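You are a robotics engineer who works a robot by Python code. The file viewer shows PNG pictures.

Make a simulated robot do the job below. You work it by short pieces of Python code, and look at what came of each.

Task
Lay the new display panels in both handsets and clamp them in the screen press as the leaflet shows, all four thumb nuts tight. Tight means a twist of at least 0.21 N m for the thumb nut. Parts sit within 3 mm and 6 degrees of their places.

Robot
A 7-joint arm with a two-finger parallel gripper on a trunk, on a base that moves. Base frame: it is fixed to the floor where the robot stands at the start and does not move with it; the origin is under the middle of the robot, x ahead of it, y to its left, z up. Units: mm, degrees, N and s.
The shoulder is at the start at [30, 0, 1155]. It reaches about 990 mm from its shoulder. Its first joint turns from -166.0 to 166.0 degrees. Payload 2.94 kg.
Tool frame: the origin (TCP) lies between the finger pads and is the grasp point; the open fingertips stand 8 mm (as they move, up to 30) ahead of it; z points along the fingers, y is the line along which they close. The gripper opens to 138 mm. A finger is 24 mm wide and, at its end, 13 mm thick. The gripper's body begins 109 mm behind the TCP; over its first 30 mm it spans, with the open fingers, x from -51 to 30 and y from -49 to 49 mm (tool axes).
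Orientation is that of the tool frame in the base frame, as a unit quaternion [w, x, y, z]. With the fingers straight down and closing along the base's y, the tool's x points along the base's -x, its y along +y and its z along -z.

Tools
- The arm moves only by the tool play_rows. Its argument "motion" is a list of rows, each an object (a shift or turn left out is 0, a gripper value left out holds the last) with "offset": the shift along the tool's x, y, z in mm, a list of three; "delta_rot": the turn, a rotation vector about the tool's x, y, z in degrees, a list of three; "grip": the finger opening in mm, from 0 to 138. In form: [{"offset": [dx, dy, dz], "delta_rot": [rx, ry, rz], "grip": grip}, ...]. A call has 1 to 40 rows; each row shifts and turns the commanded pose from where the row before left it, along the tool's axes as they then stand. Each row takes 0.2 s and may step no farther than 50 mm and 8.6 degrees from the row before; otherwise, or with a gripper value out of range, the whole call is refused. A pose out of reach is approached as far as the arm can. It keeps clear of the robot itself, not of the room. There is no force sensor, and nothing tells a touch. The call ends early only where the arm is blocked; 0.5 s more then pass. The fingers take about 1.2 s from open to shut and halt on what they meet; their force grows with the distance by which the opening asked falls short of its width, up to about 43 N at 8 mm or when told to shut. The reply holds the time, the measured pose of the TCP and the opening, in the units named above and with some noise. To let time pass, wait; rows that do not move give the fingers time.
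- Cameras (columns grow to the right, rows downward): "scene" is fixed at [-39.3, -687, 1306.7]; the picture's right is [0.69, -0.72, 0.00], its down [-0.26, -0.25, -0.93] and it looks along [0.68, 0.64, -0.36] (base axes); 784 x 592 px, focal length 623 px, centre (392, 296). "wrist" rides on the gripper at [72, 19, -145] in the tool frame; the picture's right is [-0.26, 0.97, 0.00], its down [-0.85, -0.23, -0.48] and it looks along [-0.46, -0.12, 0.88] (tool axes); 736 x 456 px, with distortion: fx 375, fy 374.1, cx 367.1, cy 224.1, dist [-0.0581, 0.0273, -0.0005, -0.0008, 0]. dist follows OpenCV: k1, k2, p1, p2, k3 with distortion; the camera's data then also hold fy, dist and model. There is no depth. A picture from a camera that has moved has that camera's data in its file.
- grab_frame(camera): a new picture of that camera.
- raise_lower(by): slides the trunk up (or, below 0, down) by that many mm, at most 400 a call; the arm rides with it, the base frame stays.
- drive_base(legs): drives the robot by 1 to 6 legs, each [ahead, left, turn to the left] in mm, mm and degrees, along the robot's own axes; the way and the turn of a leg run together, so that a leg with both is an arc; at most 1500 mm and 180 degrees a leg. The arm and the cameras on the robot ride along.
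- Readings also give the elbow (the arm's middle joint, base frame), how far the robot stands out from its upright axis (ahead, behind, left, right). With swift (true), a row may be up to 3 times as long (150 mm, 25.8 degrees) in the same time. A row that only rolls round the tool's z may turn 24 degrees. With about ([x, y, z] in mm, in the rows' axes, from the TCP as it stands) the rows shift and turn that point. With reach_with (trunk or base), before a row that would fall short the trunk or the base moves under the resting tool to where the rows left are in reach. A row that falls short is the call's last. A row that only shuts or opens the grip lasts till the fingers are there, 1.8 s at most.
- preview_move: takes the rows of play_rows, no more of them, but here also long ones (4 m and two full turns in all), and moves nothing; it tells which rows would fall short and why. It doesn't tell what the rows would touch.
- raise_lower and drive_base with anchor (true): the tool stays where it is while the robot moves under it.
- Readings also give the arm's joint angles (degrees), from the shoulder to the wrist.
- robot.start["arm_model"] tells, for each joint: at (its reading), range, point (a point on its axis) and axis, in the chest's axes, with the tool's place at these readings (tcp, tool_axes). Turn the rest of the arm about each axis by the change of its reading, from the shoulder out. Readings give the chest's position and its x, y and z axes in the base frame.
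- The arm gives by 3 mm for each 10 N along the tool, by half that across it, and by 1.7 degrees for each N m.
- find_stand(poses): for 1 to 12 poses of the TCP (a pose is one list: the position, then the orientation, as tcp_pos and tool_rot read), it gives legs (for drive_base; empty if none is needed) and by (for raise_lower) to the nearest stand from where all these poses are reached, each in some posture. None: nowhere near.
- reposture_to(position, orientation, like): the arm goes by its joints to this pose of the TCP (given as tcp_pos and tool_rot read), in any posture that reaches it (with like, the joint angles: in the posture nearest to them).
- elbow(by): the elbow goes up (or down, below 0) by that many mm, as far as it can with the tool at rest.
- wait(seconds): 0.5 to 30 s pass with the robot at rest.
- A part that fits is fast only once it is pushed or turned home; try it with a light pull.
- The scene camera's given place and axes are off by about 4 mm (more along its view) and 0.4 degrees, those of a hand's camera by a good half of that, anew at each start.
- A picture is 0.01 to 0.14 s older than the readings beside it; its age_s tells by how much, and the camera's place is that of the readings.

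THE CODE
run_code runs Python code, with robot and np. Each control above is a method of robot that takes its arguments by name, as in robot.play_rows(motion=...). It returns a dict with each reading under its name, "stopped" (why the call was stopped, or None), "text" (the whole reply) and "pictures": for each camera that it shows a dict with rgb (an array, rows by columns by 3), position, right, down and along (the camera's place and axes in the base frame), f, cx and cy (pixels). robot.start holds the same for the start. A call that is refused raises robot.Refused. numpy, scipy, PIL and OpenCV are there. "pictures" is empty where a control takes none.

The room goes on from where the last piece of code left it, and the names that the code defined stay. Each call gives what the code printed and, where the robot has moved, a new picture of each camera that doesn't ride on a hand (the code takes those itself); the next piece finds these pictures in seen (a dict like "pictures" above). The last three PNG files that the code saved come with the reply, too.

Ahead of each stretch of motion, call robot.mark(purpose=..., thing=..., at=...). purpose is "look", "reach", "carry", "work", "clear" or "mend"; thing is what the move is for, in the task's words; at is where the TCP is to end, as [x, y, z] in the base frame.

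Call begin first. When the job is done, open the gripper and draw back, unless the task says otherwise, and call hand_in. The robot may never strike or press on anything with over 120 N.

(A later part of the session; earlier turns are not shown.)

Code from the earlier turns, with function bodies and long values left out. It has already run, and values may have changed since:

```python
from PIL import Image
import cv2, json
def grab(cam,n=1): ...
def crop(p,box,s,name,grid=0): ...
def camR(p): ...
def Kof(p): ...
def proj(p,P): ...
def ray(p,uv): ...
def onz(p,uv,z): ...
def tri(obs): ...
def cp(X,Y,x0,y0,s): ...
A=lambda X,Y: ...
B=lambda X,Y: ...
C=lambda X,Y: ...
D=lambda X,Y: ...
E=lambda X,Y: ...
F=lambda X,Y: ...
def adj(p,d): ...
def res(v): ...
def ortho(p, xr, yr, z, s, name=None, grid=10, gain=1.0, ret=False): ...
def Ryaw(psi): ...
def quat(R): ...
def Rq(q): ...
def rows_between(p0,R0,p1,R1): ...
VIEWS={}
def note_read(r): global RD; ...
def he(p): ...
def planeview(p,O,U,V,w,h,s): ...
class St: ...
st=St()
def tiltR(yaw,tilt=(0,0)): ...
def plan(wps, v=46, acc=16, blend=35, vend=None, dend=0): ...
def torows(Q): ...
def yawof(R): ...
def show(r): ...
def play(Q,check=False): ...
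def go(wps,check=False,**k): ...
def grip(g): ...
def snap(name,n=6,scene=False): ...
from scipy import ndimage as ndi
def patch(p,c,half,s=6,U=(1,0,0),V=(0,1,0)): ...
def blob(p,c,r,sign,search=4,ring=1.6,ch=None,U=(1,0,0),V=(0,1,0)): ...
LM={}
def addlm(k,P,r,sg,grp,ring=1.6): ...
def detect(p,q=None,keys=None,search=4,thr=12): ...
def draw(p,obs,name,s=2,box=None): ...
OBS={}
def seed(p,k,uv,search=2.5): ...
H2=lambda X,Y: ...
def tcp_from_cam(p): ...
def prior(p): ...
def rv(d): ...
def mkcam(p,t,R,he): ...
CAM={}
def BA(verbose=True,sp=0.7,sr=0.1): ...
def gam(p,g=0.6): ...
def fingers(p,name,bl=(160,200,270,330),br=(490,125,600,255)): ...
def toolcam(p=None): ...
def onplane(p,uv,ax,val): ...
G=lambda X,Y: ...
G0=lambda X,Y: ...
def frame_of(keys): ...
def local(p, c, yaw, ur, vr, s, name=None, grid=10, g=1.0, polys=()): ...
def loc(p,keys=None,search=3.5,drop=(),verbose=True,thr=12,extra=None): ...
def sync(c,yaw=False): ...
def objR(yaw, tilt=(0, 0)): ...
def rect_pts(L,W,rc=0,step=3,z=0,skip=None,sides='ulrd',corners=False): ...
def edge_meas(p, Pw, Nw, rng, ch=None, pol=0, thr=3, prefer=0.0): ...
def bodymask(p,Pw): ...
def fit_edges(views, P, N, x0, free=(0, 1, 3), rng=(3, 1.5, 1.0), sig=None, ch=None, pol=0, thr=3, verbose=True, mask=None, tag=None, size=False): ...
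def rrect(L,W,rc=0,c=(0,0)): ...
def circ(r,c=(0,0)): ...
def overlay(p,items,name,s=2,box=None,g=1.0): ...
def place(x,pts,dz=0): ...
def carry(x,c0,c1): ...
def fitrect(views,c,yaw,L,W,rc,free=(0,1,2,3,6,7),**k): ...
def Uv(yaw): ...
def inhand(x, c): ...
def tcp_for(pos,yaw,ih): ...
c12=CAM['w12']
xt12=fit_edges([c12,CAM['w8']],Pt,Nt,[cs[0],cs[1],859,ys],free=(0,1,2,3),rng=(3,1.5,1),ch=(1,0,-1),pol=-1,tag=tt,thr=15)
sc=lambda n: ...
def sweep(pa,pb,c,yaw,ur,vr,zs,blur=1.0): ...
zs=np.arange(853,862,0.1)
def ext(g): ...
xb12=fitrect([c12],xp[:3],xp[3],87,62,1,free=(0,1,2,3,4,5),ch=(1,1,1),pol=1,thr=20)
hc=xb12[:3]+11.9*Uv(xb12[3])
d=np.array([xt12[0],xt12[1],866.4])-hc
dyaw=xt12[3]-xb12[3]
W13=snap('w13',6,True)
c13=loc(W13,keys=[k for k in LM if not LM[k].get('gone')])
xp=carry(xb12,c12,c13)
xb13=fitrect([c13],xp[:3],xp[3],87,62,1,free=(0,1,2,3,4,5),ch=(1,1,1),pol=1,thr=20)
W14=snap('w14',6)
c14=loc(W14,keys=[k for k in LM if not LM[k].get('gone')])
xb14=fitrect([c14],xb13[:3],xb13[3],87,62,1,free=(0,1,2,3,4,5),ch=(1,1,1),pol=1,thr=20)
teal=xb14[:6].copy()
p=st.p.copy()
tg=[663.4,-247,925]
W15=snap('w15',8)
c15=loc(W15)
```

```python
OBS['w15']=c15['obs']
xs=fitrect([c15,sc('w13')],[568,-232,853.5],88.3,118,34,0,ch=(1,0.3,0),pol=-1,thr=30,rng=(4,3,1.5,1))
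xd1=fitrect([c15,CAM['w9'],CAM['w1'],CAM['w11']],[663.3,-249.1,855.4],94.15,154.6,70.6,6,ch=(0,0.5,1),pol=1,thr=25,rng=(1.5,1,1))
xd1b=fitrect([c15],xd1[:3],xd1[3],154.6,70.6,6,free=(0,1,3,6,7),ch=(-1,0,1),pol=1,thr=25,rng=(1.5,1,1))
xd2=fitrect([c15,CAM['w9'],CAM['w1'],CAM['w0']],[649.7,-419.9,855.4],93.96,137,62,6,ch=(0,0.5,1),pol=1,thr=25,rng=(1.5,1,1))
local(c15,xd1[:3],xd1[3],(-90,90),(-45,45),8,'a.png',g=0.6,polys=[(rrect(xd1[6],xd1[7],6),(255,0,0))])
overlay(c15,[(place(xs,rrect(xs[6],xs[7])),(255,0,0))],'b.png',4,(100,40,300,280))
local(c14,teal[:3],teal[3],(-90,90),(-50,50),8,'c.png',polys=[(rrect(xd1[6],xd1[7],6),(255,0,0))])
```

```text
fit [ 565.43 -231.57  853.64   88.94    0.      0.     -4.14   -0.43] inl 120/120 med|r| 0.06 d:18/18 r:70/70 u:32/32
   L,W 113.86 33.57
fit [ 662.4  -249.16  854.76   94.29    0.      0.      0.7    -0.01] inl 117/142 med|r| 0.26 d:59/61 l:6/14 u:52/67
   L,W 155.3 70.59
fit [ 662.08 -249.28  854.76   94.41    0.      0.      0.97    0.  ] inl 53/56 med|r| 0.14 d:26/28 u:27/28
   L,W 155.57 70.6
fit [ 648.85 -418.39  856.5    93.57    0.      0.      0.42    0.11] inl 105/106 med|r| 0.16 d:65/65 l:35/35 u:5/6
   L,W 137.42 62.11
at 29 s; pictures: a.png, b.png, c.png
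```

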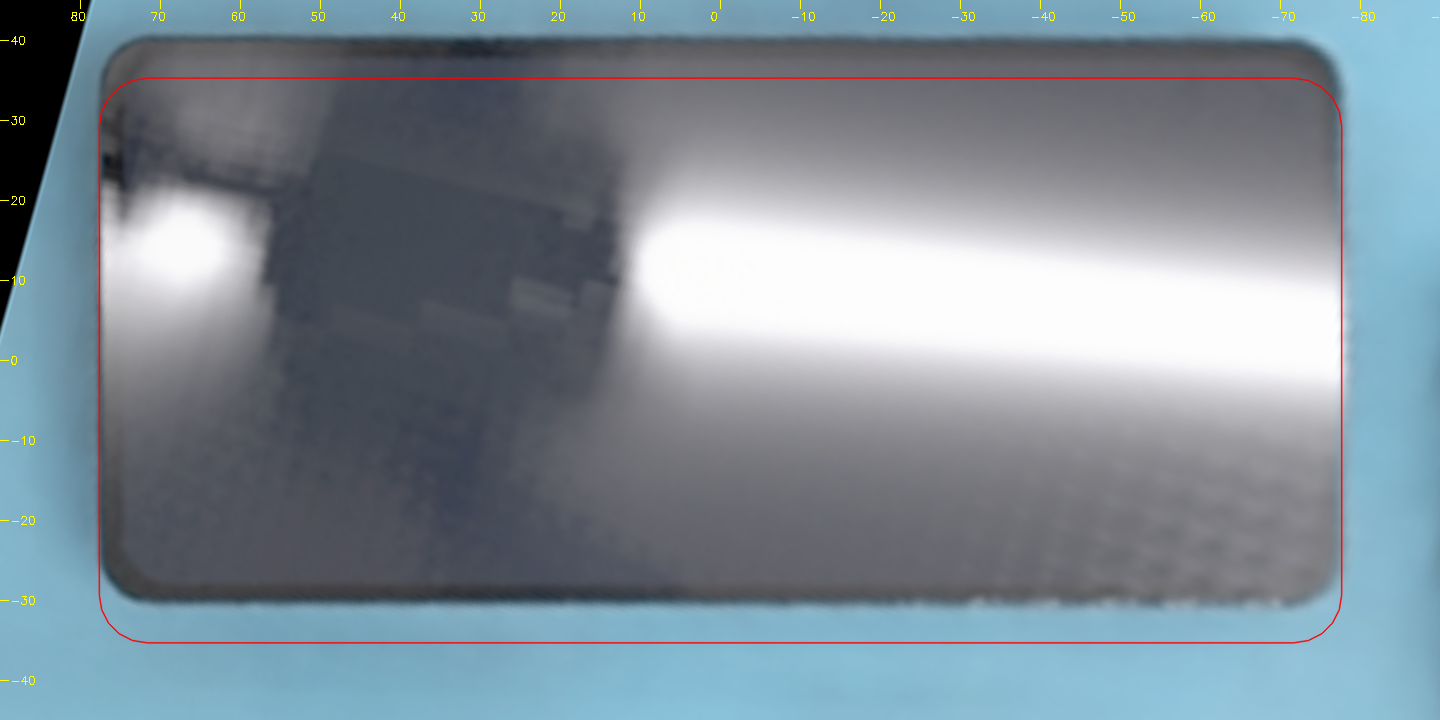

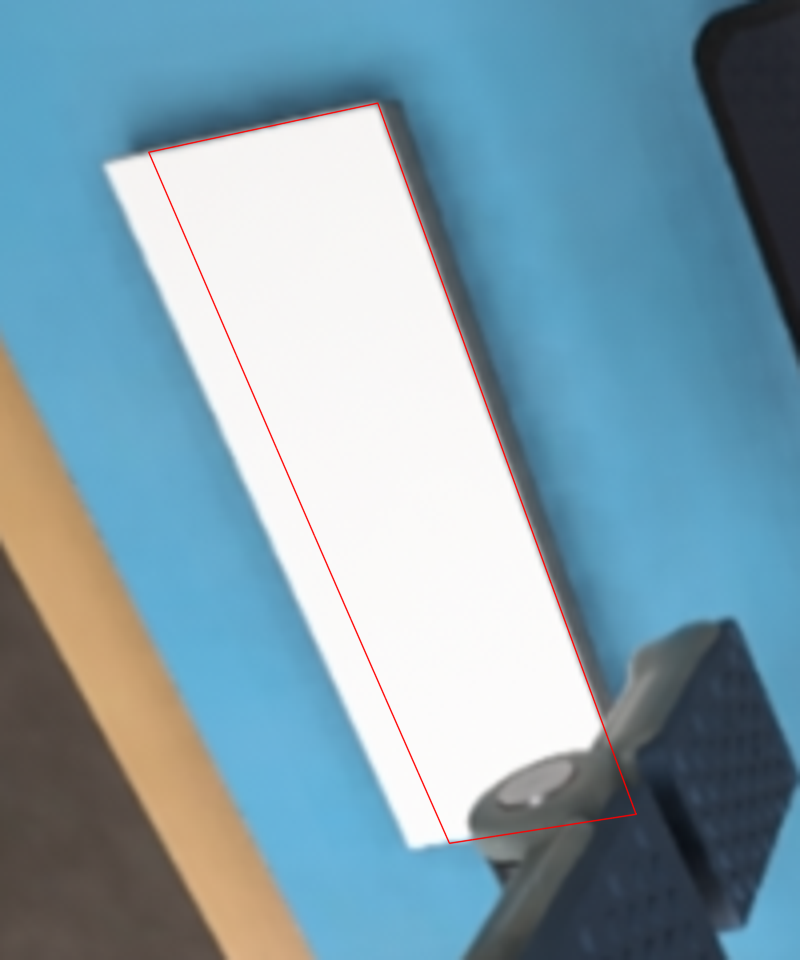

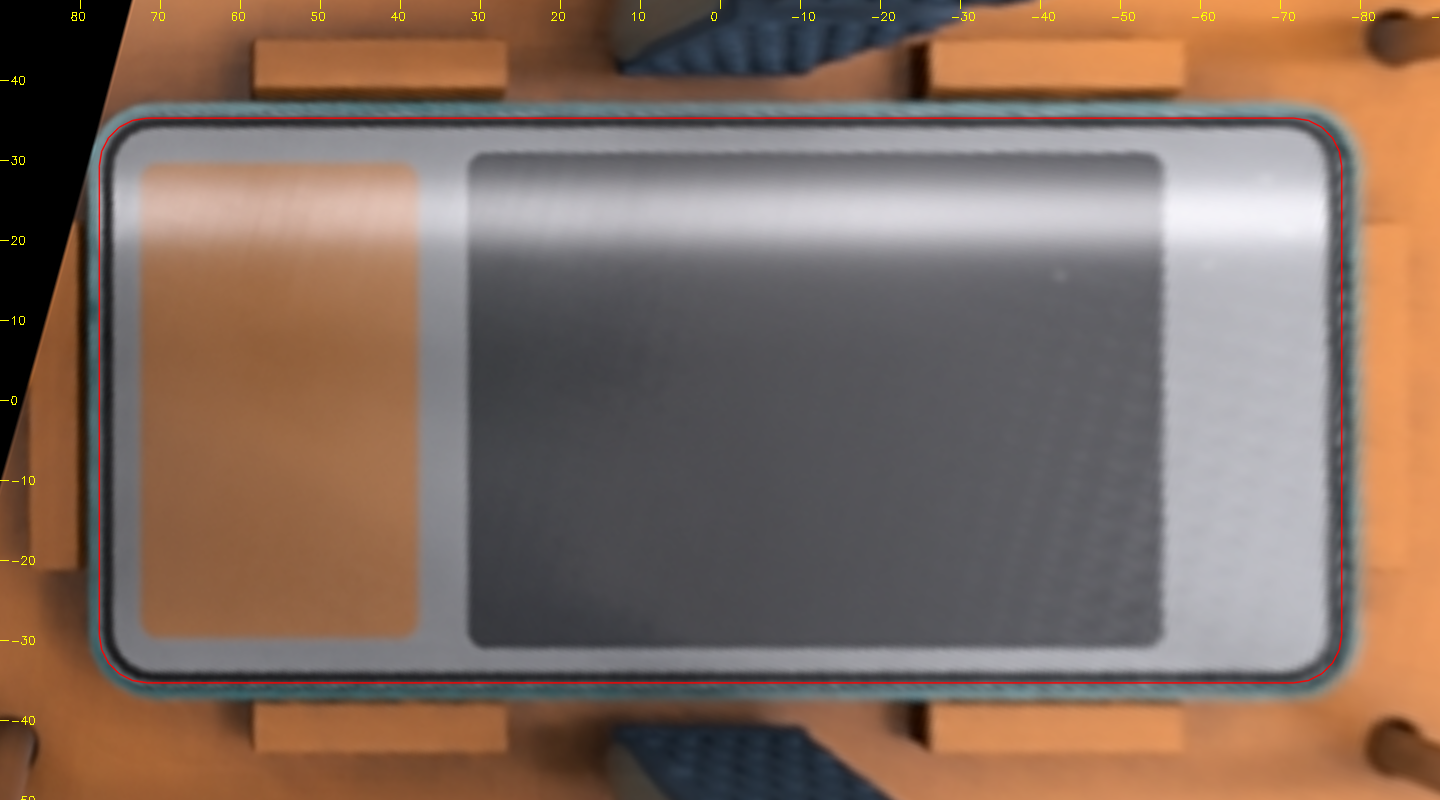

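```python
xs=fitrect([c15,sc('w13')],[562.3,-231.5,853.6],88.9,114,40,0,ch=(1,0.3,0),pol=-1,thr=30,rng=(2,1.5,1))
xd1=fitrect([c15,CAM['w9'],CAM['w1'],CAM['w11']],[667.4,-249.0,855.4],94.2,155,70.5,6,ch=(0,0.5,1),pol=1,thr=25,rng=(2,1,1))
xd1b=fitrect([c15],xd1[:3],xd1[3],155,70.5,6,free=(0,1,3,6,7),ch=(-1,0,1),pol=1,thr=25,rng=(1.5,1,1))
xd2=fitrect([c15,CAM['w9'],CAM['w1'],CAM['w0']],[653.5,-419.9,855.4],93.96,137,62.5,6,ch=(0,0.5,1),pol=1,thr=25,rng=(2,1,1))
local(c15,xd1[:3],xd1[3],(-90,90),(-45,45),8,'a.png',g=0.6,polys=[(rrect(xd1[6],xd1[7],6),(255,0,0))])
local(c15,xd2[:3],xd2[3],(-90,90),(-45,45),8,'b.png',g=0.6,polys=[(rrect(xd2[6],xd2[7],6),(255,0,0))])
overlay(c14,[],'c.png',14,(335,280,445,340))
```

```text
fit [ 561.85 -231.48  853.58   88.89    0.      0.     -0.2     0.67] inl 207/208 med|r| 0.07 d:24/24 l:76/76 r:69/70 u:38/38
   L,W 113.8 40.67
fit [ 667.38 -248.52  855.37   94.19    0.      0.     -0.17    0.46] inl 406/434 med|r| 0.17 d:61/65 l:113/120 r:179/185 u:53/64
   L,W 154.83 70.96
fit [ 667.34 -248.65  855.37   94.16    0.      0.      0.07    0.22] inl 150/150 med|r| 0.09 d:28/28 l:47/47 r:47/47 u:28/28
   L,W 155.07 70.72
fit [ 653.62 -419.23  856.03   93.87    0.      0.     -0.46    0.47] inl 218/224 med|r| 0.13 d:65/65 l:87/87 r:66/72
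   L,W 136.54 62.97
at 29 s; pictures: a.png, b.png, c.png
```

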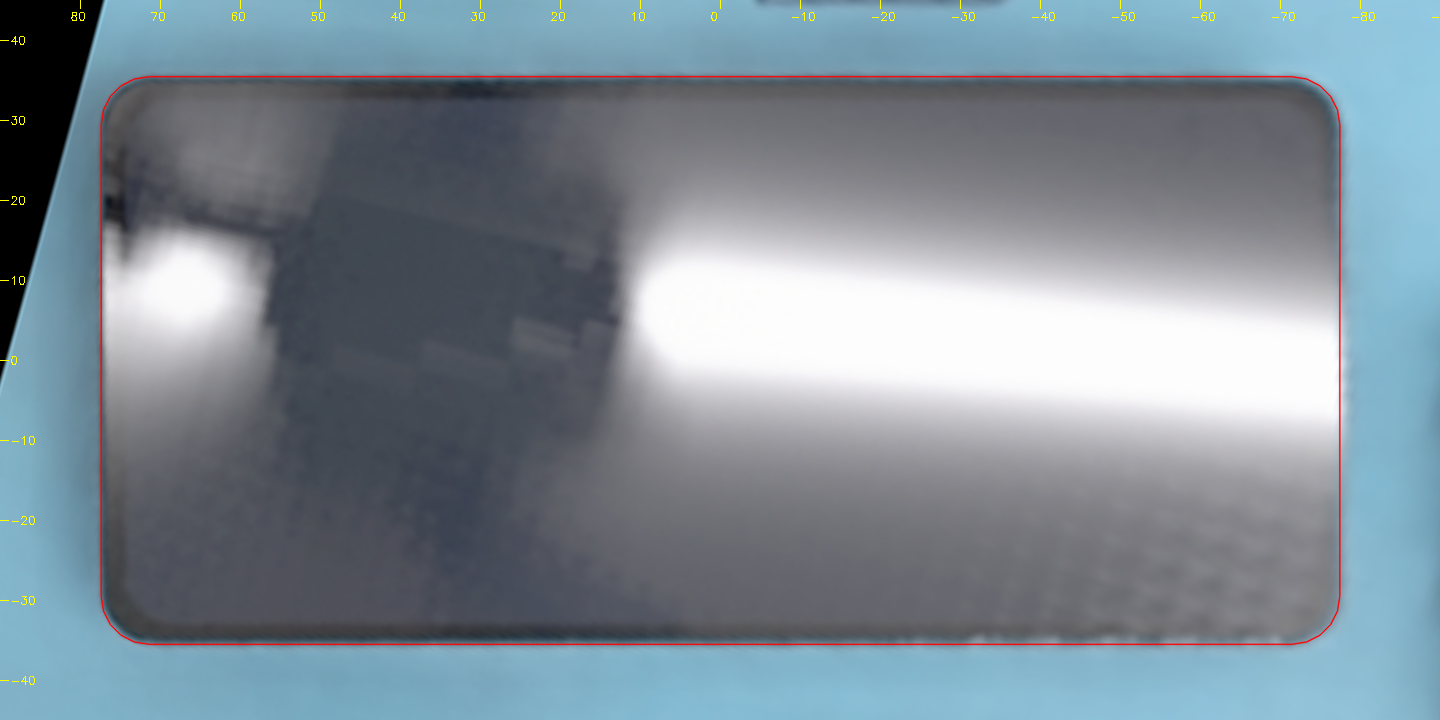

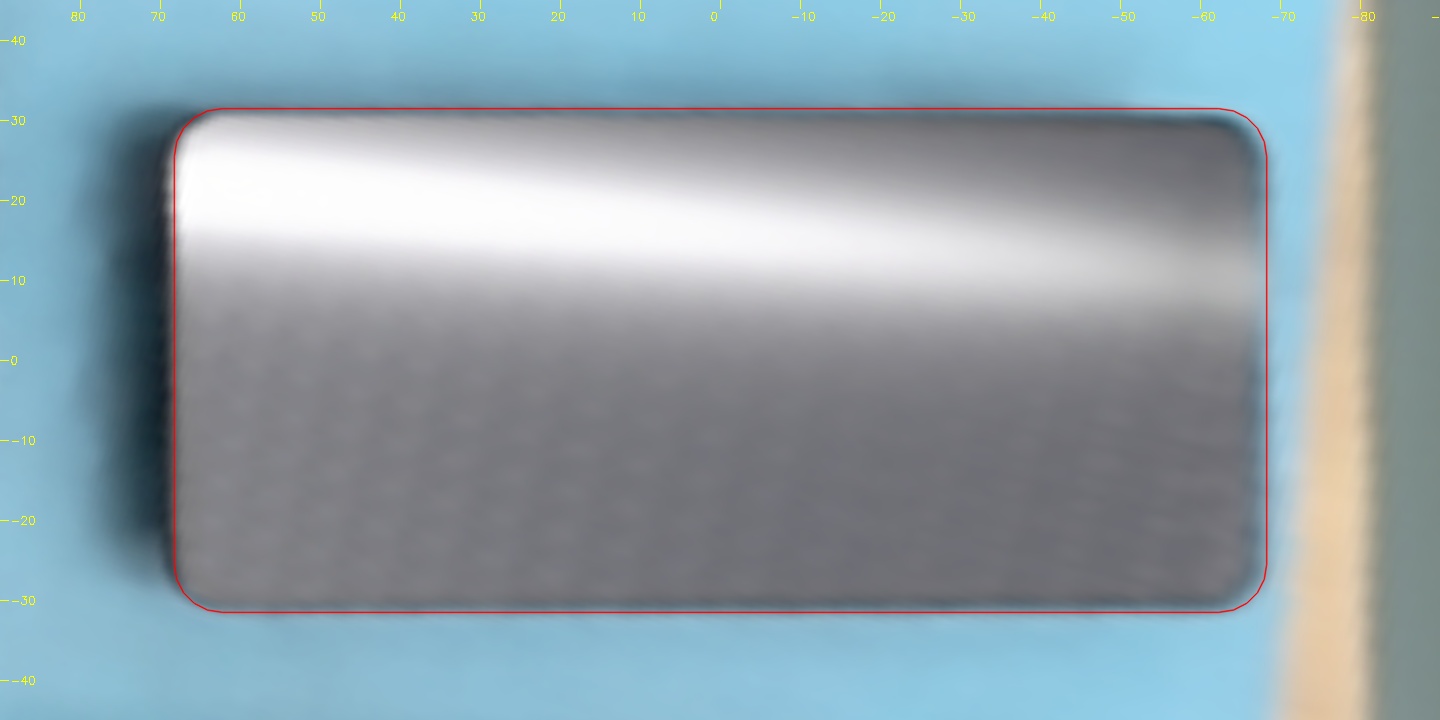

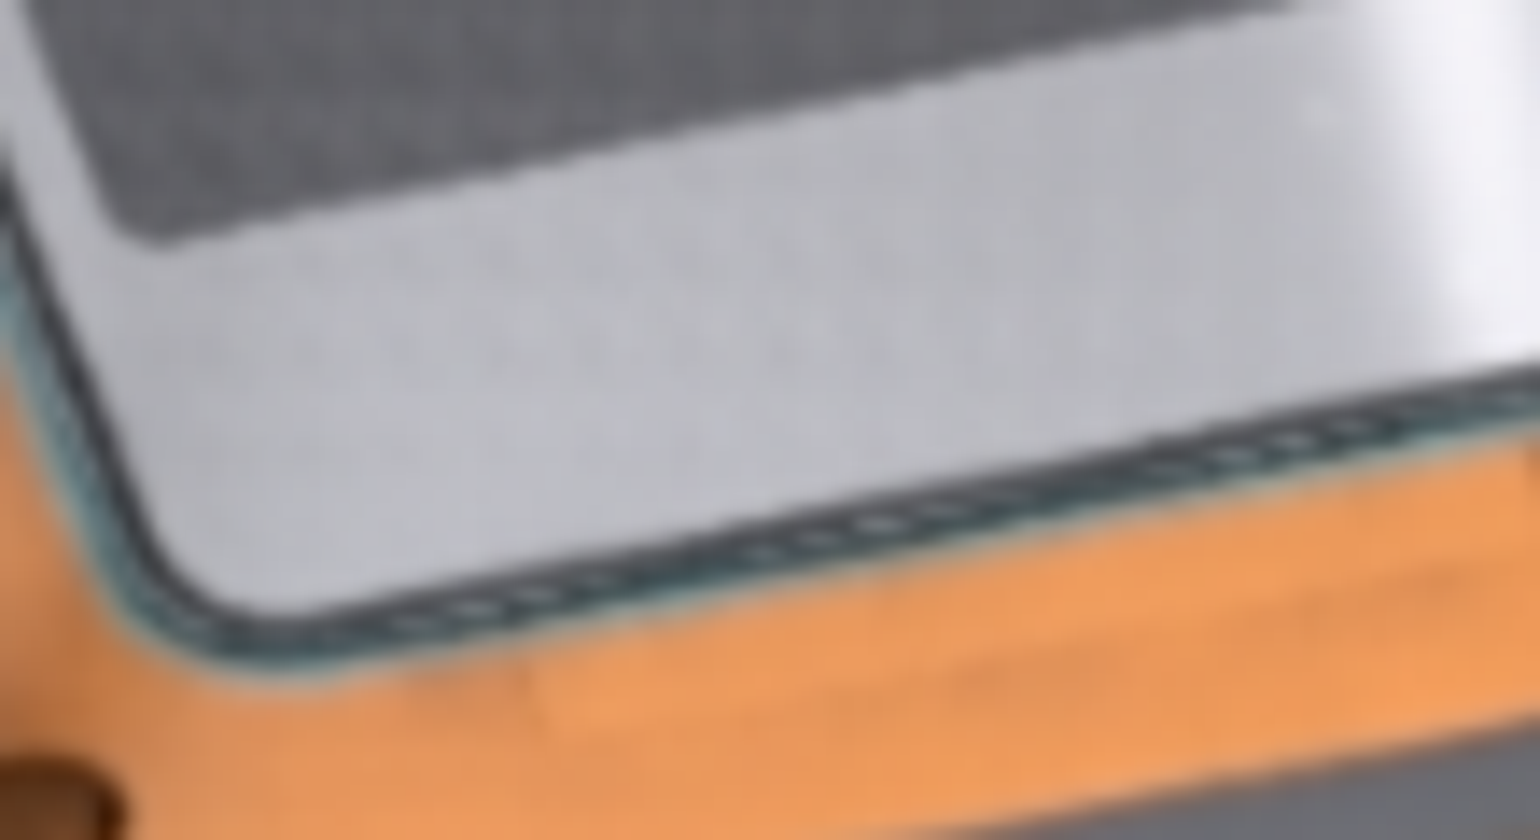

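```python
tc=toolcam()
def ext_guess(g): return ext(g)
def capfind(p,g):
    t=dict(tc,rgb=p['rgb']); out=[]; tiles=[]
    for sy in (1,-1):
        for zc,rr in((-28.0,5.0),(-67.4,5.0)):
            c=np.array([14,sy*(g/2+12.4),zc+ext(g)-ext(126)])
            a,gg,ok=patch(t,c,10,10,(0,1,0),(0,0,1)); tiles.append(np.clip(255*(np.clip(a,0,255)/255)**0.6,0,255).astype(np.uint8))
            # radial-gradient circle fit for the cap's rim
            I=a; best=None
            gy=np.stack([ndi.gaussian_filter(I[...,k],2,order=(1,0)) for k in range(3)],-1); gz=np.stack([ndi.gaussian_filter(I[...,k],2,order=(0,1)) for k in range(3)],-1)
            an=np.linspace(0,2*np.pi,48,endpoint=False)
            def score(v):
                i=(v[0]+v[2]*np.cos(an)+10)*10; j=(v[1]+v[2]*np.sin(an)+10)*10
                s=np.stack([ndi.map_coordinates(gy[...,k],[i,j],order=1)*np.cos(an)+ndi.map_coordinates(gz[...,k],[i,j],order=1)*np.sin(an) for k in range(3)],-1)
                return -np.sqrt(np.linalg.norm(s,axis=1)).mean()
            from scipy.optimize import minimize
            cand=sorted([(score((a_,b_,r_)),(a_,b_,r_)) for a_ in np.arange(-2,2.1,0.5) for b_ in np.arange(-2,2.1,0.5) for r_ in ((4.2,4.6) if zc>-40 else (4.6,5.0))])
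            v=minimize(score,cand[0][1],method='Nelder-Mead').x
            cv2.circle(tiles[-1],(int((v[1]+10)*10),int((v[0]+10)*10)),int(v[2]*10),(255,0,0),1)
            out.append([c[1]+v[0],c[2]+v[1],v[2]])
    return np.array(out),np.hstack(tiles)
rowsI=[]
for n,g in [('w1',138),('w2',126),('w5',116),('w9',82),('w15',80),('w12',74)]:
    o_,t_=capfind(VIEWS[n],g); rowsI.append(t_)
    print(g,'half-sep-g/2',(o_[0,0]-o_[2,0])/2-g/2,(o_[1,0]-o_[3,0])/2-g/2,'mid',(o_[0,0]+o_[2,0])/2,'z',o_[:,1],'r',o_[:,2],'model',round(ext(g)-ext(126),2))
Image.fromarray(np.vstack(rowsI)).save('a.png')
```

```text
138 half-sep-g/2 13.348434414496353 14.112134495025884 mid 0.9486540605210578 z [-32.27 -72.63 -32.75 -72.59] r [4.74 4.24 4.3  5.34] model -6.17
126 half-sep-g/2 12.731893609522118 13.865737516661511 mid 1.0883104717433127 z [-25.88 -65.05 -27.54 -66.42] r [4.68 4.92 3.88 4.25] model 0.0
116 half-sep-g/2 13.952361602606459 13.762315599181306 mid -0.15554976008881027 z [-22.09 -61.03 -21.92 -65.53] r [4.64 4.93 4.96 5.32] model 4.03
82 half-sep-g/2 13.572103732507834 12.440815651605334 mid 0.35418082431174014 z [-13.21 -52.65 -13.79 -53.96] r [4.79 5.15 3.92 4.94] model 12.71
80 half-sep-g/2 14.23694393325139 15.303283808718405 mid 0.288246509157176 z [-13.06 -53.24 -13.04 -52.18] r [4.65 4.94 4.21 4.86] model 13.02
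74 half-sep-g/2 14.475774080812755 12.912671331418629 mid 0.16183632519713598 z [-12.47 -52.23 -12.71 -52.48] r [4.8  4.94 4.86 4.91] model 13.87
at 29 s; pictures: a.png
```

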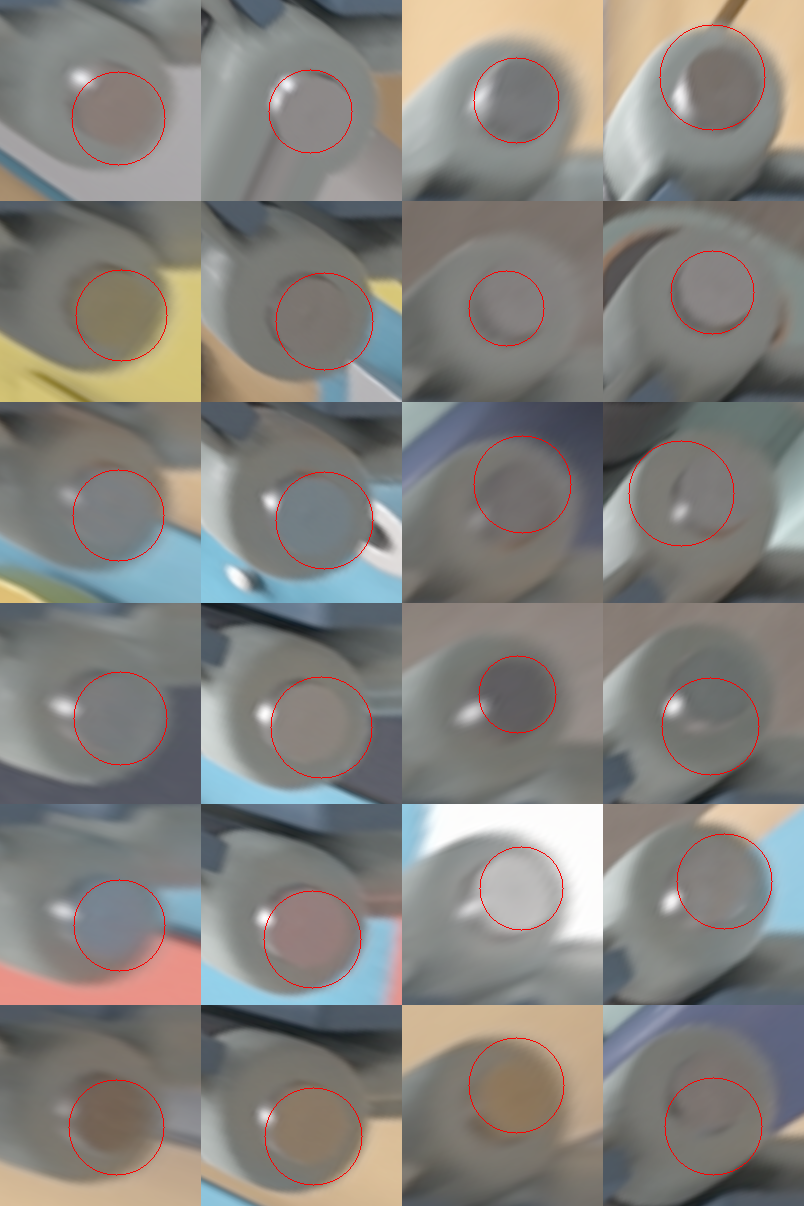

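```python
def ext(g): return 27.95-62.1+np.sqrt(62.1**2-(g/2-21.6)**2)
sync(c15,True)
tg=[xd1b[0],xd1b[1],879.6]
robot.mark(purpose='reach',thing='large display panel',at=tg)
go([dict(p=[tg[0],tg[1],900],yaw=94.16,b=10),dict(p=tg)],v=22,acc=10,vend=4,dend=5)
W16=snap('w16',6); c16=loc(W16)
xd=fitrect([c16],xd1[:3],xd1[3],155,70.7,6,free=(0,1,2,3),ch=(-1,0,1),pol=1,thr=25,rng=(2.5,1,1),skip=(-22,18))
ih=inhand(xd,c16); print(ih,'tips below panel top at 70:',ext(70.2)-ih[0][2])
overlay(c16,[(place(xd,rrect(155,70.7,6)),(255,0,0))],'a.png')
```

```text
t 30.5 stopped None cmd [ 667.34 -248.65  879.6 ] 94.16 g 80.0 | err [-1.94  1.35 -0.8 ] dyaw 0.38 tilt [0.16 0.01] grip 80.3 j [42.6, 38.0, 8.9, 107.5, -9.5, 35.1, 57.7] trunk [-375.0, 79.0]
  T [ 666.86 -247.8   879.45] T-cmd [-0.48  0.85 -0.15] T-prior [0. 0. 0.] rot-cmd [-0.01 -0.09  0.36]
fit [ 667.35 -249.61  855.31   94.19    0.      0.      0.      0.  ] inl 123/124 med|r| 0.11 d:27/28 l:34/34 r:34/34 u:28/28
   L,W 155.0 70.7
(array([-1.83,  0.3 , 24.14]), np.float64(-0.3292443300314005)) tips below panel top at 70: 2.329059604546188
at 31 s; pictures: scene, a.png
```

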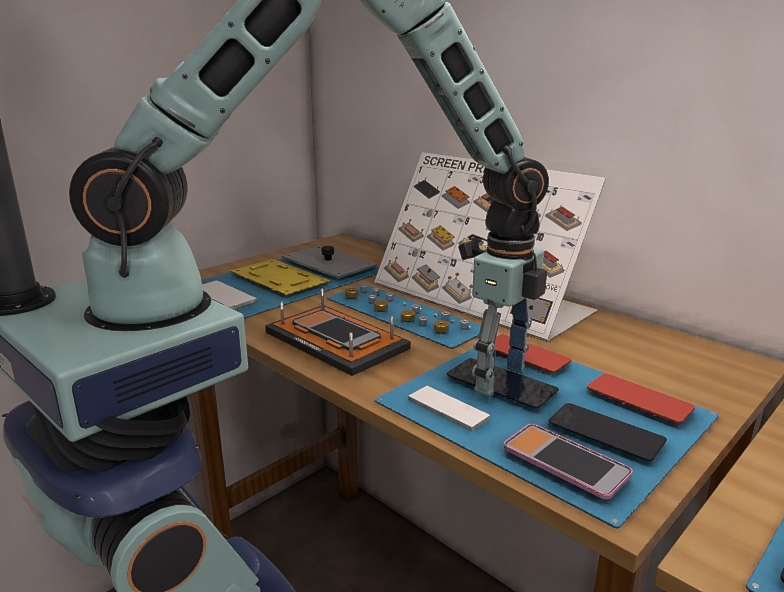

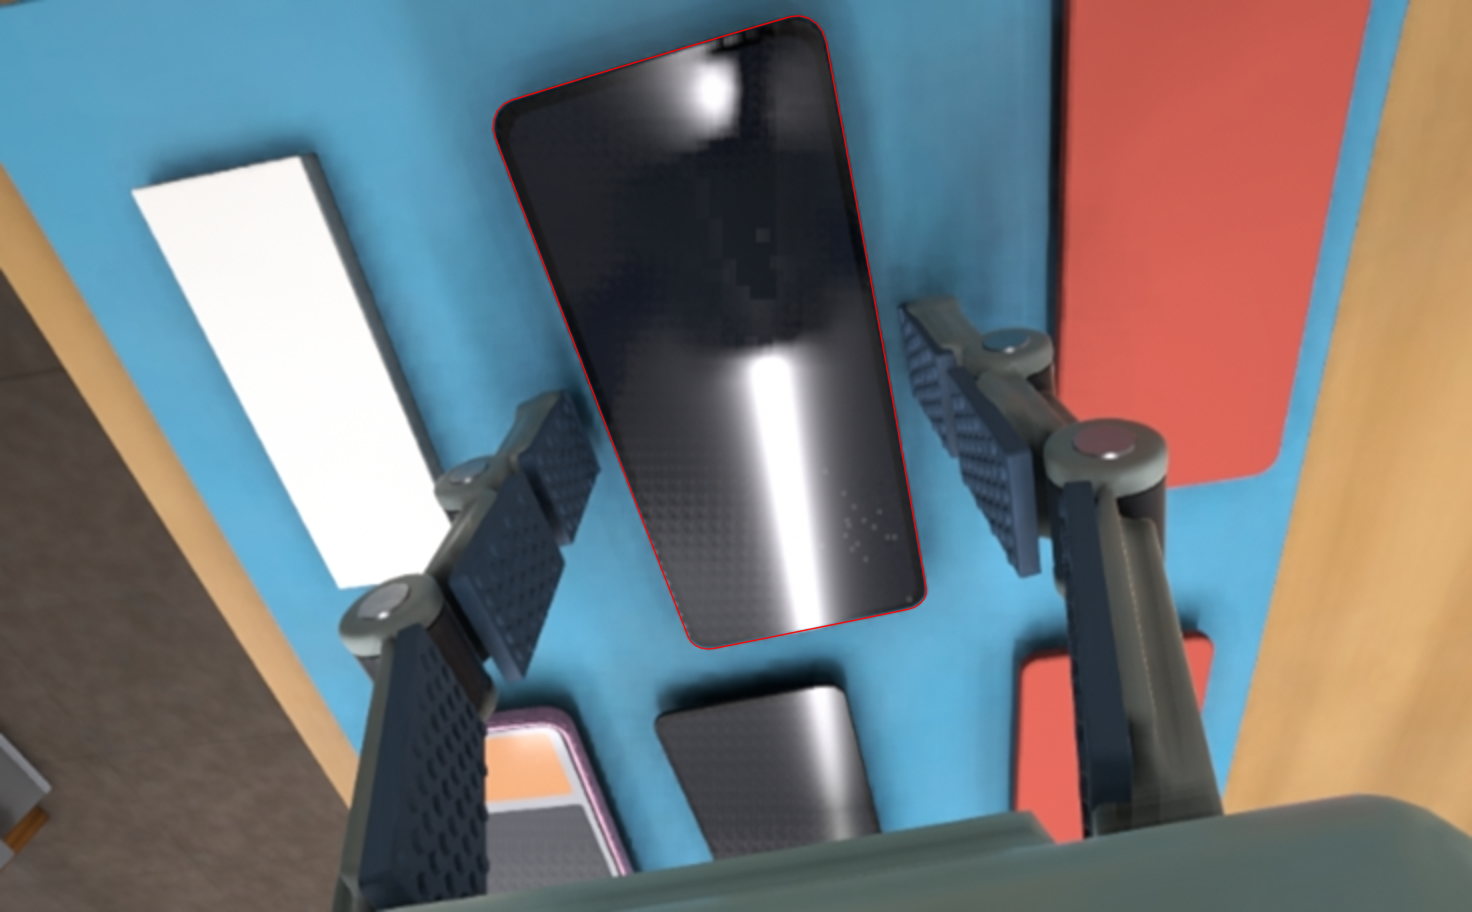

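```python
grip(66)
W17=snap('w17',5); c17=loc(W17)
def fitdisp(c,x0,L=155,W=70.7,free=(0,1,2,3,4,5),**k):
    kk=dict(ch=(-1,0,1),pol=1,thr=20,rng=(2,1,1),skip=(-22,18)); kk.update(k)
    return fitrect([c],x0[:3],x0[3],L,W,6,free=free,**kk)
xd17=fitdisp(c17,xd); ih=inhand(xd17,c17); print(ih)
assert 66.5<RD['grip_width']<72
sync(c17,True); p=st.p.copy()
robot.mark(purpose='carry',thing='large display panel',at=[609.6,54,900])
go([dict(p=p+[0,0,15])],v=10,acc=6)
W18=snap('w18',5); c18=loc(W18)
xd18=fitdisp(c18,carry(xd17,c17,c18)); ih=inhand(xd18,c18); print(ih)
overlay(c18,[(place(xd18,rrect(155,70.7,6)),(255,0,0))],'a.png')
```

```text
t 31.4 stopped None cmd [ 667.34 -248.65  879.6 ] 94.16 g 66.0 | err [-2.04  1.45 -0.7 ] dyaw 0.38 tilt [0.16 0.01] grip 71.1 j [42.6, 38.0, 8.9, 107.6, -9.5, 35.1, 57.7] trunk [-375.0, 79.0]
  T [ 666.81 -247.74  879.52] T-cmd [-0.53  0.9  -0.08] T-prior [0. 0. 0.] rot-cmd [-0.02 -0.1   0.35]
fit [ 667.05 -249.69  855.33   94.28    0.04    0.46    0.      0.  ] inl 123/123 med|r| 0.10 d:28/28 l:34/34 r:33/33 u:28/28
   L,W 155.0 70.7
(array([-1.95,  0.05, 24.18]), np.float64(-0.23729415825505384))
t 32.4 stopped None cmd [ 666.81 -247.74  894.52] 94.51 g 66.0 | err [-0.81 -0.56  0.08] dyaw 0.02 tilt [0.16 0.01] grip 71.1 j [42.9, 36.2, 9.2, 107.5, -9.0, 36.9, 57.1] trunk [-375.0, 79.0]
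w18 lm {'m3NL': 0.01}
  T [ 666.35 -247.93  894.88] T-cmd [-0.45 -0.19  0.37] T-prior [-0.27 -0.05  0.21] rot-cmd [-0.02 -0.04 -0.03]
fit [ 666.63 -249.88  870.64   94.26   -0.08    0.92    0.      0.  ] inl 107/107 med|r| 0.07 d:11/11 l:34/34 r:34/34 u:28/28
   L,W 155.0 70.7
(array([-1.96,  0.11, 24.24]), np.float64(-0.23052623817540052))
at 32 s; pictures: scene, a.png
```

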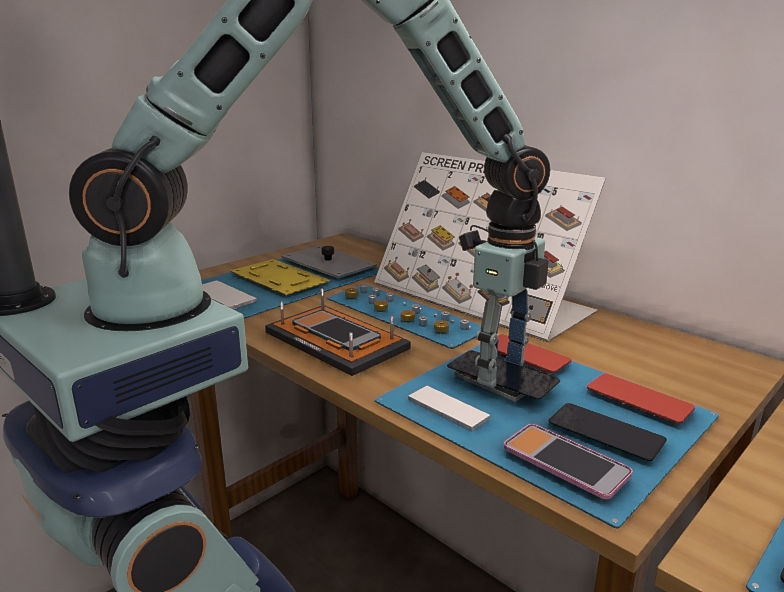

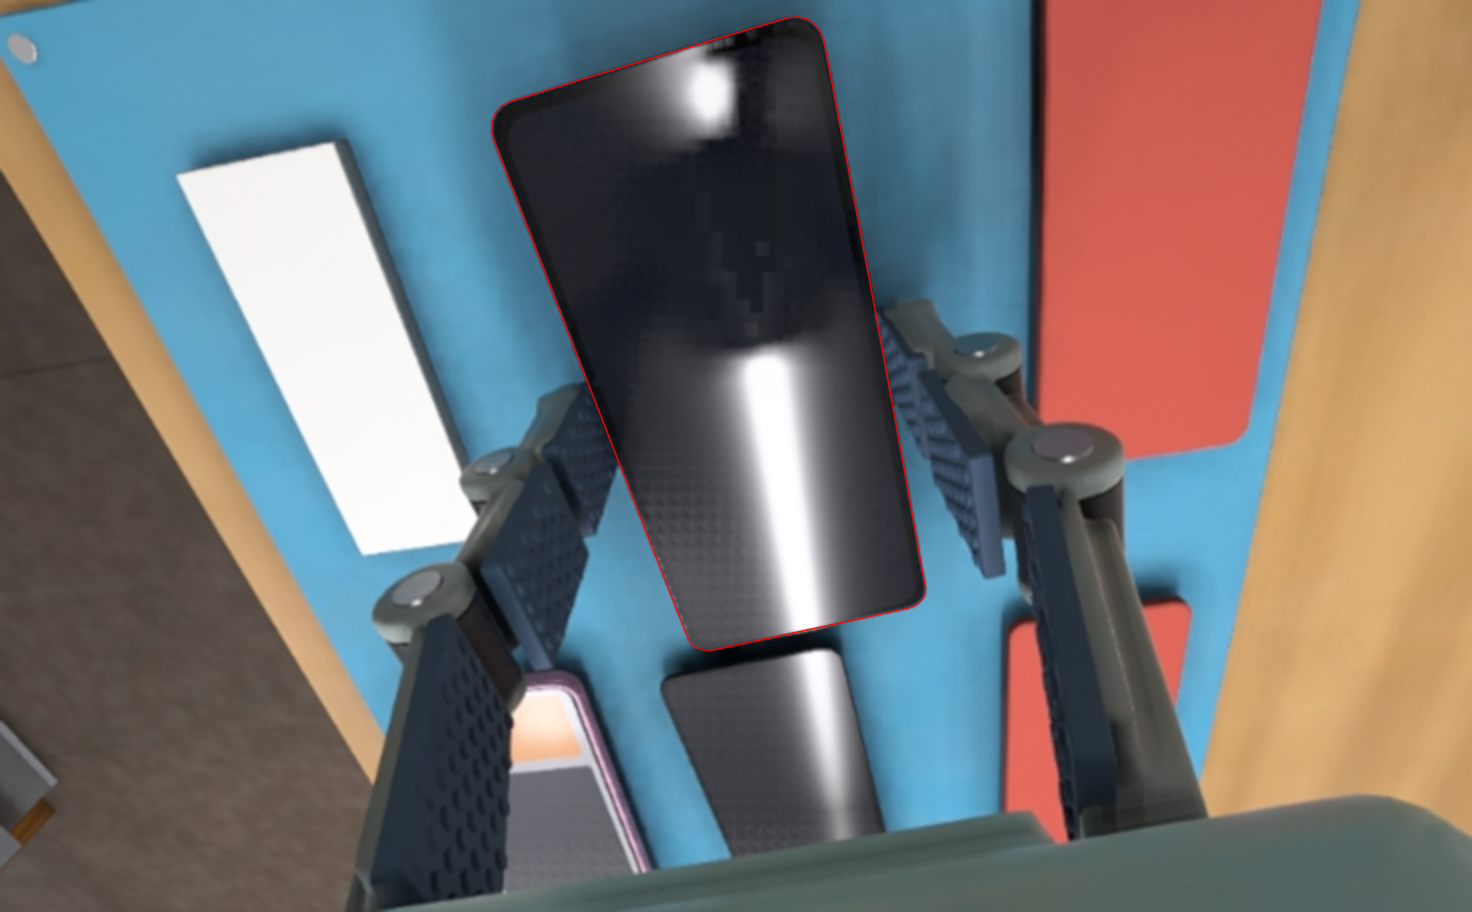

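```python
tg,ty=tcp_for([teal[0],teal[1],874.3],teal[3],ih); print(tg,ty)
sync(c18,True); p=st.p.copy()
robot.mark(purpose='carry',thing='large display panel',at=list(tg))
go([dict(p=[p[0],p[1],948],b=40),dict(p=[tg[0],tg[1],948],yaw=ty,b=30),dict(p=tg)],check=True,v=40,acc=12,vend=5,dend=10)
W19=snap('w19',8); ALL=lambda:[k for k in LM if not LM[k].get('gone')]
c19=loc(W19,keys=ALL())
xp=carry(xd18,c18,c19); print('panel',xp[:6],'\nteal ',teal)
overlay(c19,[(place(xp,rrect(155,70.7,6)),(255,0,0))],'a.png')
local(c19,[teal[0],teal[1],868.5],teal[3],(-90,90),(-50,50),8,'b.png',g=0.7)
```

```text
[609.5   54.85 898.54] 89.29803753127523
t 35.9 stopped None cmd [609.5   54.85 898.54] 89.3 g 66.0 | err [ 0.4  -0.95 -0.84] dyaw -0.27 tilt [0.08 0.08] grip 71.1 j [6.8, 21.6, 12.5, 135.6, -11.3, 23.5, 106.1] trunk [-375.0, 79.0]
w19 lm {'matNR': 0.48, 'matFR': 0.11, 'm3NL': 0.04, 'm3FL': 0.03, 'nut2': 0.1, 'nut3': 0.12, 'nut4': 0.26, 'sp5': 0.13, 'sp6': 0.03, 'sp7': 0.11, 'sp8': 0.22, 'stNL': 0.04, 'stNR': 0.11, 'stFR': 0.06}
  T [611.16  55.52 898.06] T-cmd [ 1.65  0.66 -0.48] T-prior [ 1.05  0.81 -0.07] rot-cmd [ 0.11 -0.05 -0.3 ]
panel [611.25  53.6  873.82  88.77   0.06   0.92] 
teal  [609.59  52.89 867.07  89.07   0.09  -0.05]
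at 36 s; pictures: scene, a.png, b.png
```

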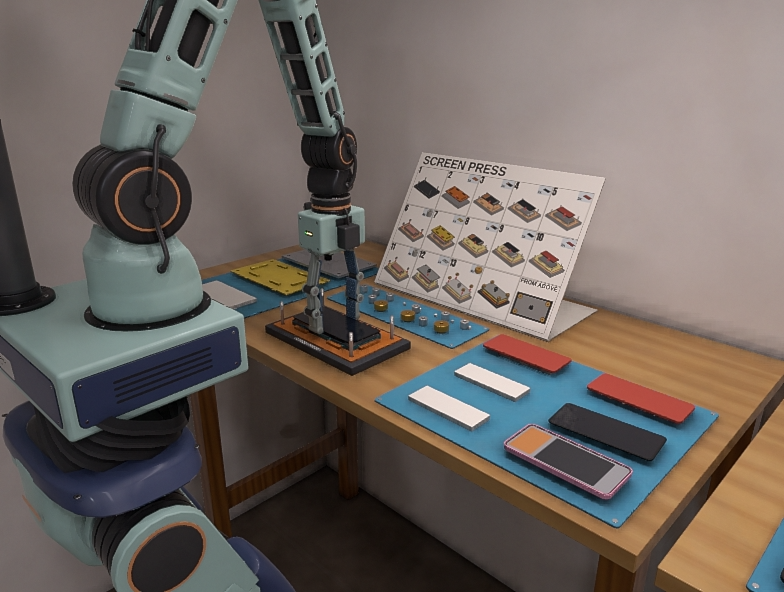

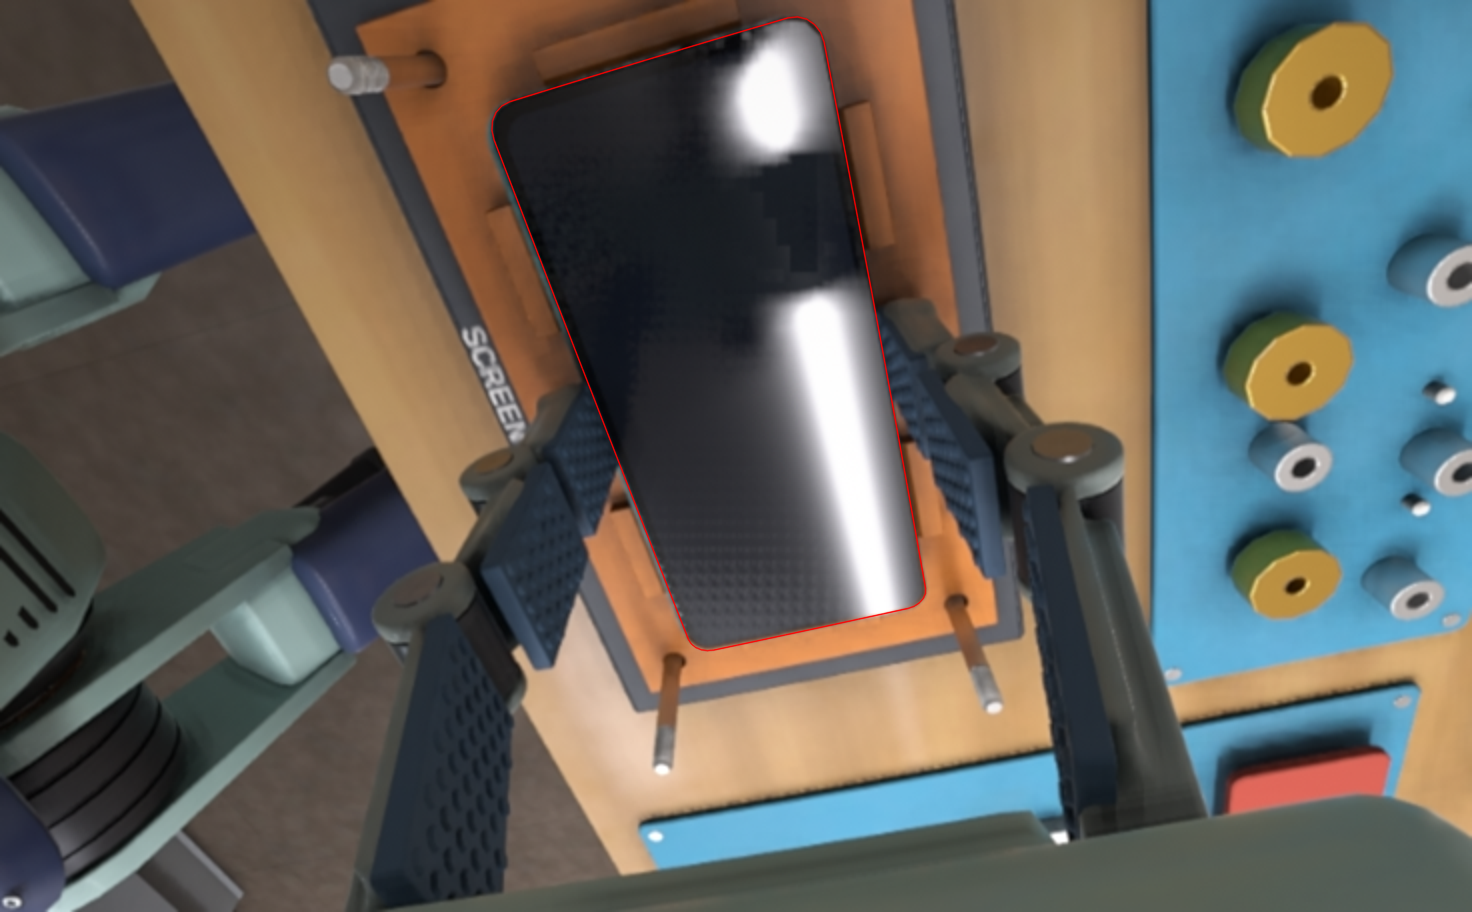

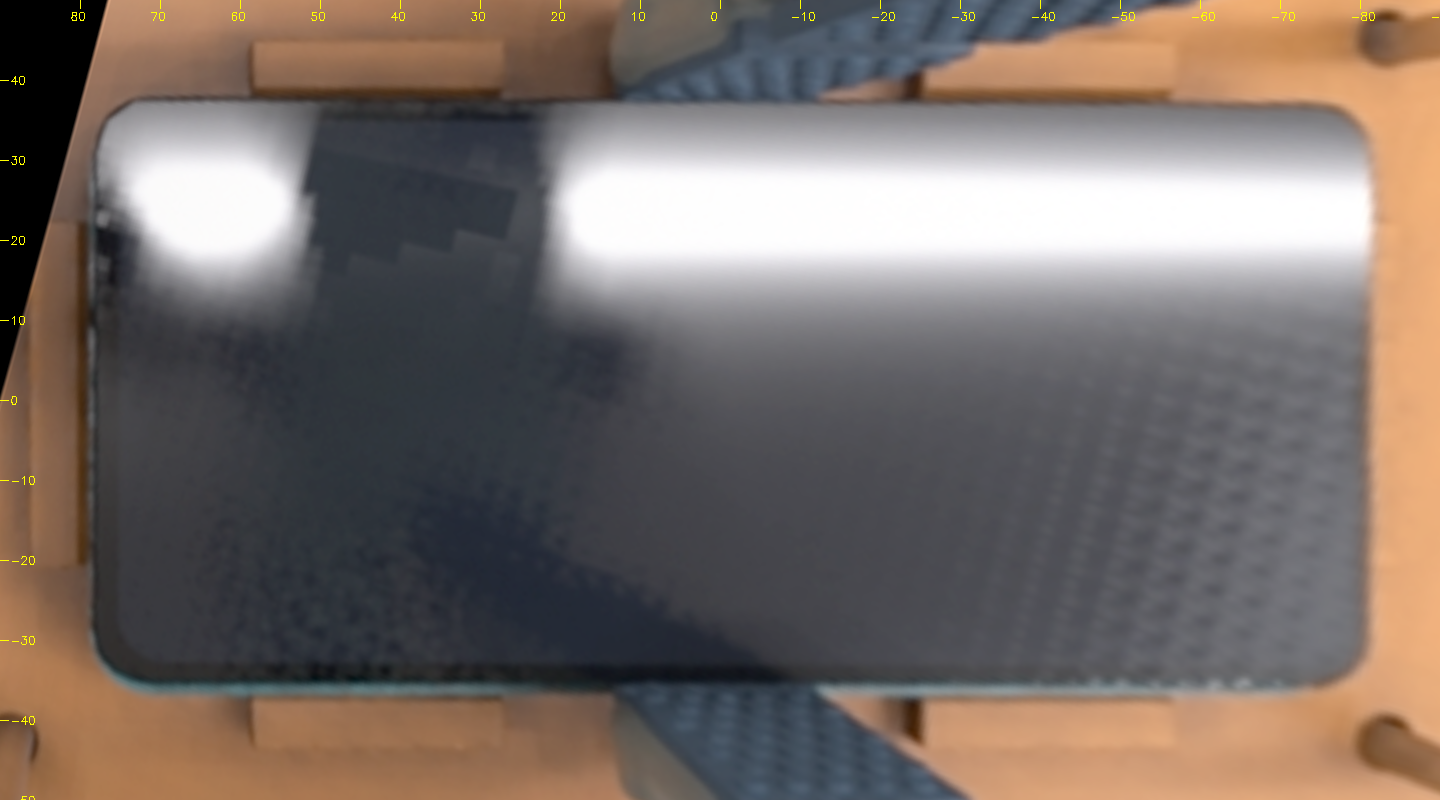

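```python
OBS['w19']=c19['obs']
def rel(c,xh,c0,tgt):
    x=carry(xh,c0,c); d=np.array(tgt[:2])-x[:2]; print('   part',x[:6],'need',d,'dyaw %.2f'%(tgt[3]-x[3])); return x,d,tgt[3]-x[3]
def nudge(d,dyaw=0,n=2):
    p=st.p.copy(); y=st.yaw
    return play([[*(p+np.array(d)*(i+1)/n),y+dyaw*(i+1)/n,st.g,*st.tilt] for i in range(n)])
nudge([-0.7,-0.4,-2.2],0,3)
W20=snap('w20',8); c20=loc(W20,keys=ALL()); x,d,dy=rel(c20,xd18,c18,teal)
local(c20,[teal[0],teal[1],868.5],teal[3],(-90,90),(-50,50),8,'b.png',g=0.7)
```

```text
t 36.5 stopped None cmd [608.8   54.45 896.34] 89.3 g 66.0 | err [ 0.7  -0.25 -0.74] dyaw -0.27 tilt [0.08 0.08] grip 71.1 j [6.9, 21.7, 12.3, 135.8, -11.4, 23.2, 106.0] trunk [-375.0, 79.0]
w20 lm {'matNR': 0.33, 'matFR': 0.15, 'm3NL': 0.08, 'm3FL': 0.07, 'nut2': 0.04, 'nut3': 0.08, 'nut4': 0.26, 'sp6': 0.05, 'sp8': 0.14, 'stNL': 0.05, 'stNR': 0.1, 'stFR': 0.11}
  T [610.39  54.72 896.91] T-cmd [1.59 0.27 0.57] T-prior [0.61 0.34 0.24] rot-cmd [ 0.09 -0.03 -0.3 ]
   part [610.48  52.8  872.67  88.77   0.04   0.94] need [-0.89  0.1 ] dyaw 0.30
at 37 s; pictures: scene, b.png
```

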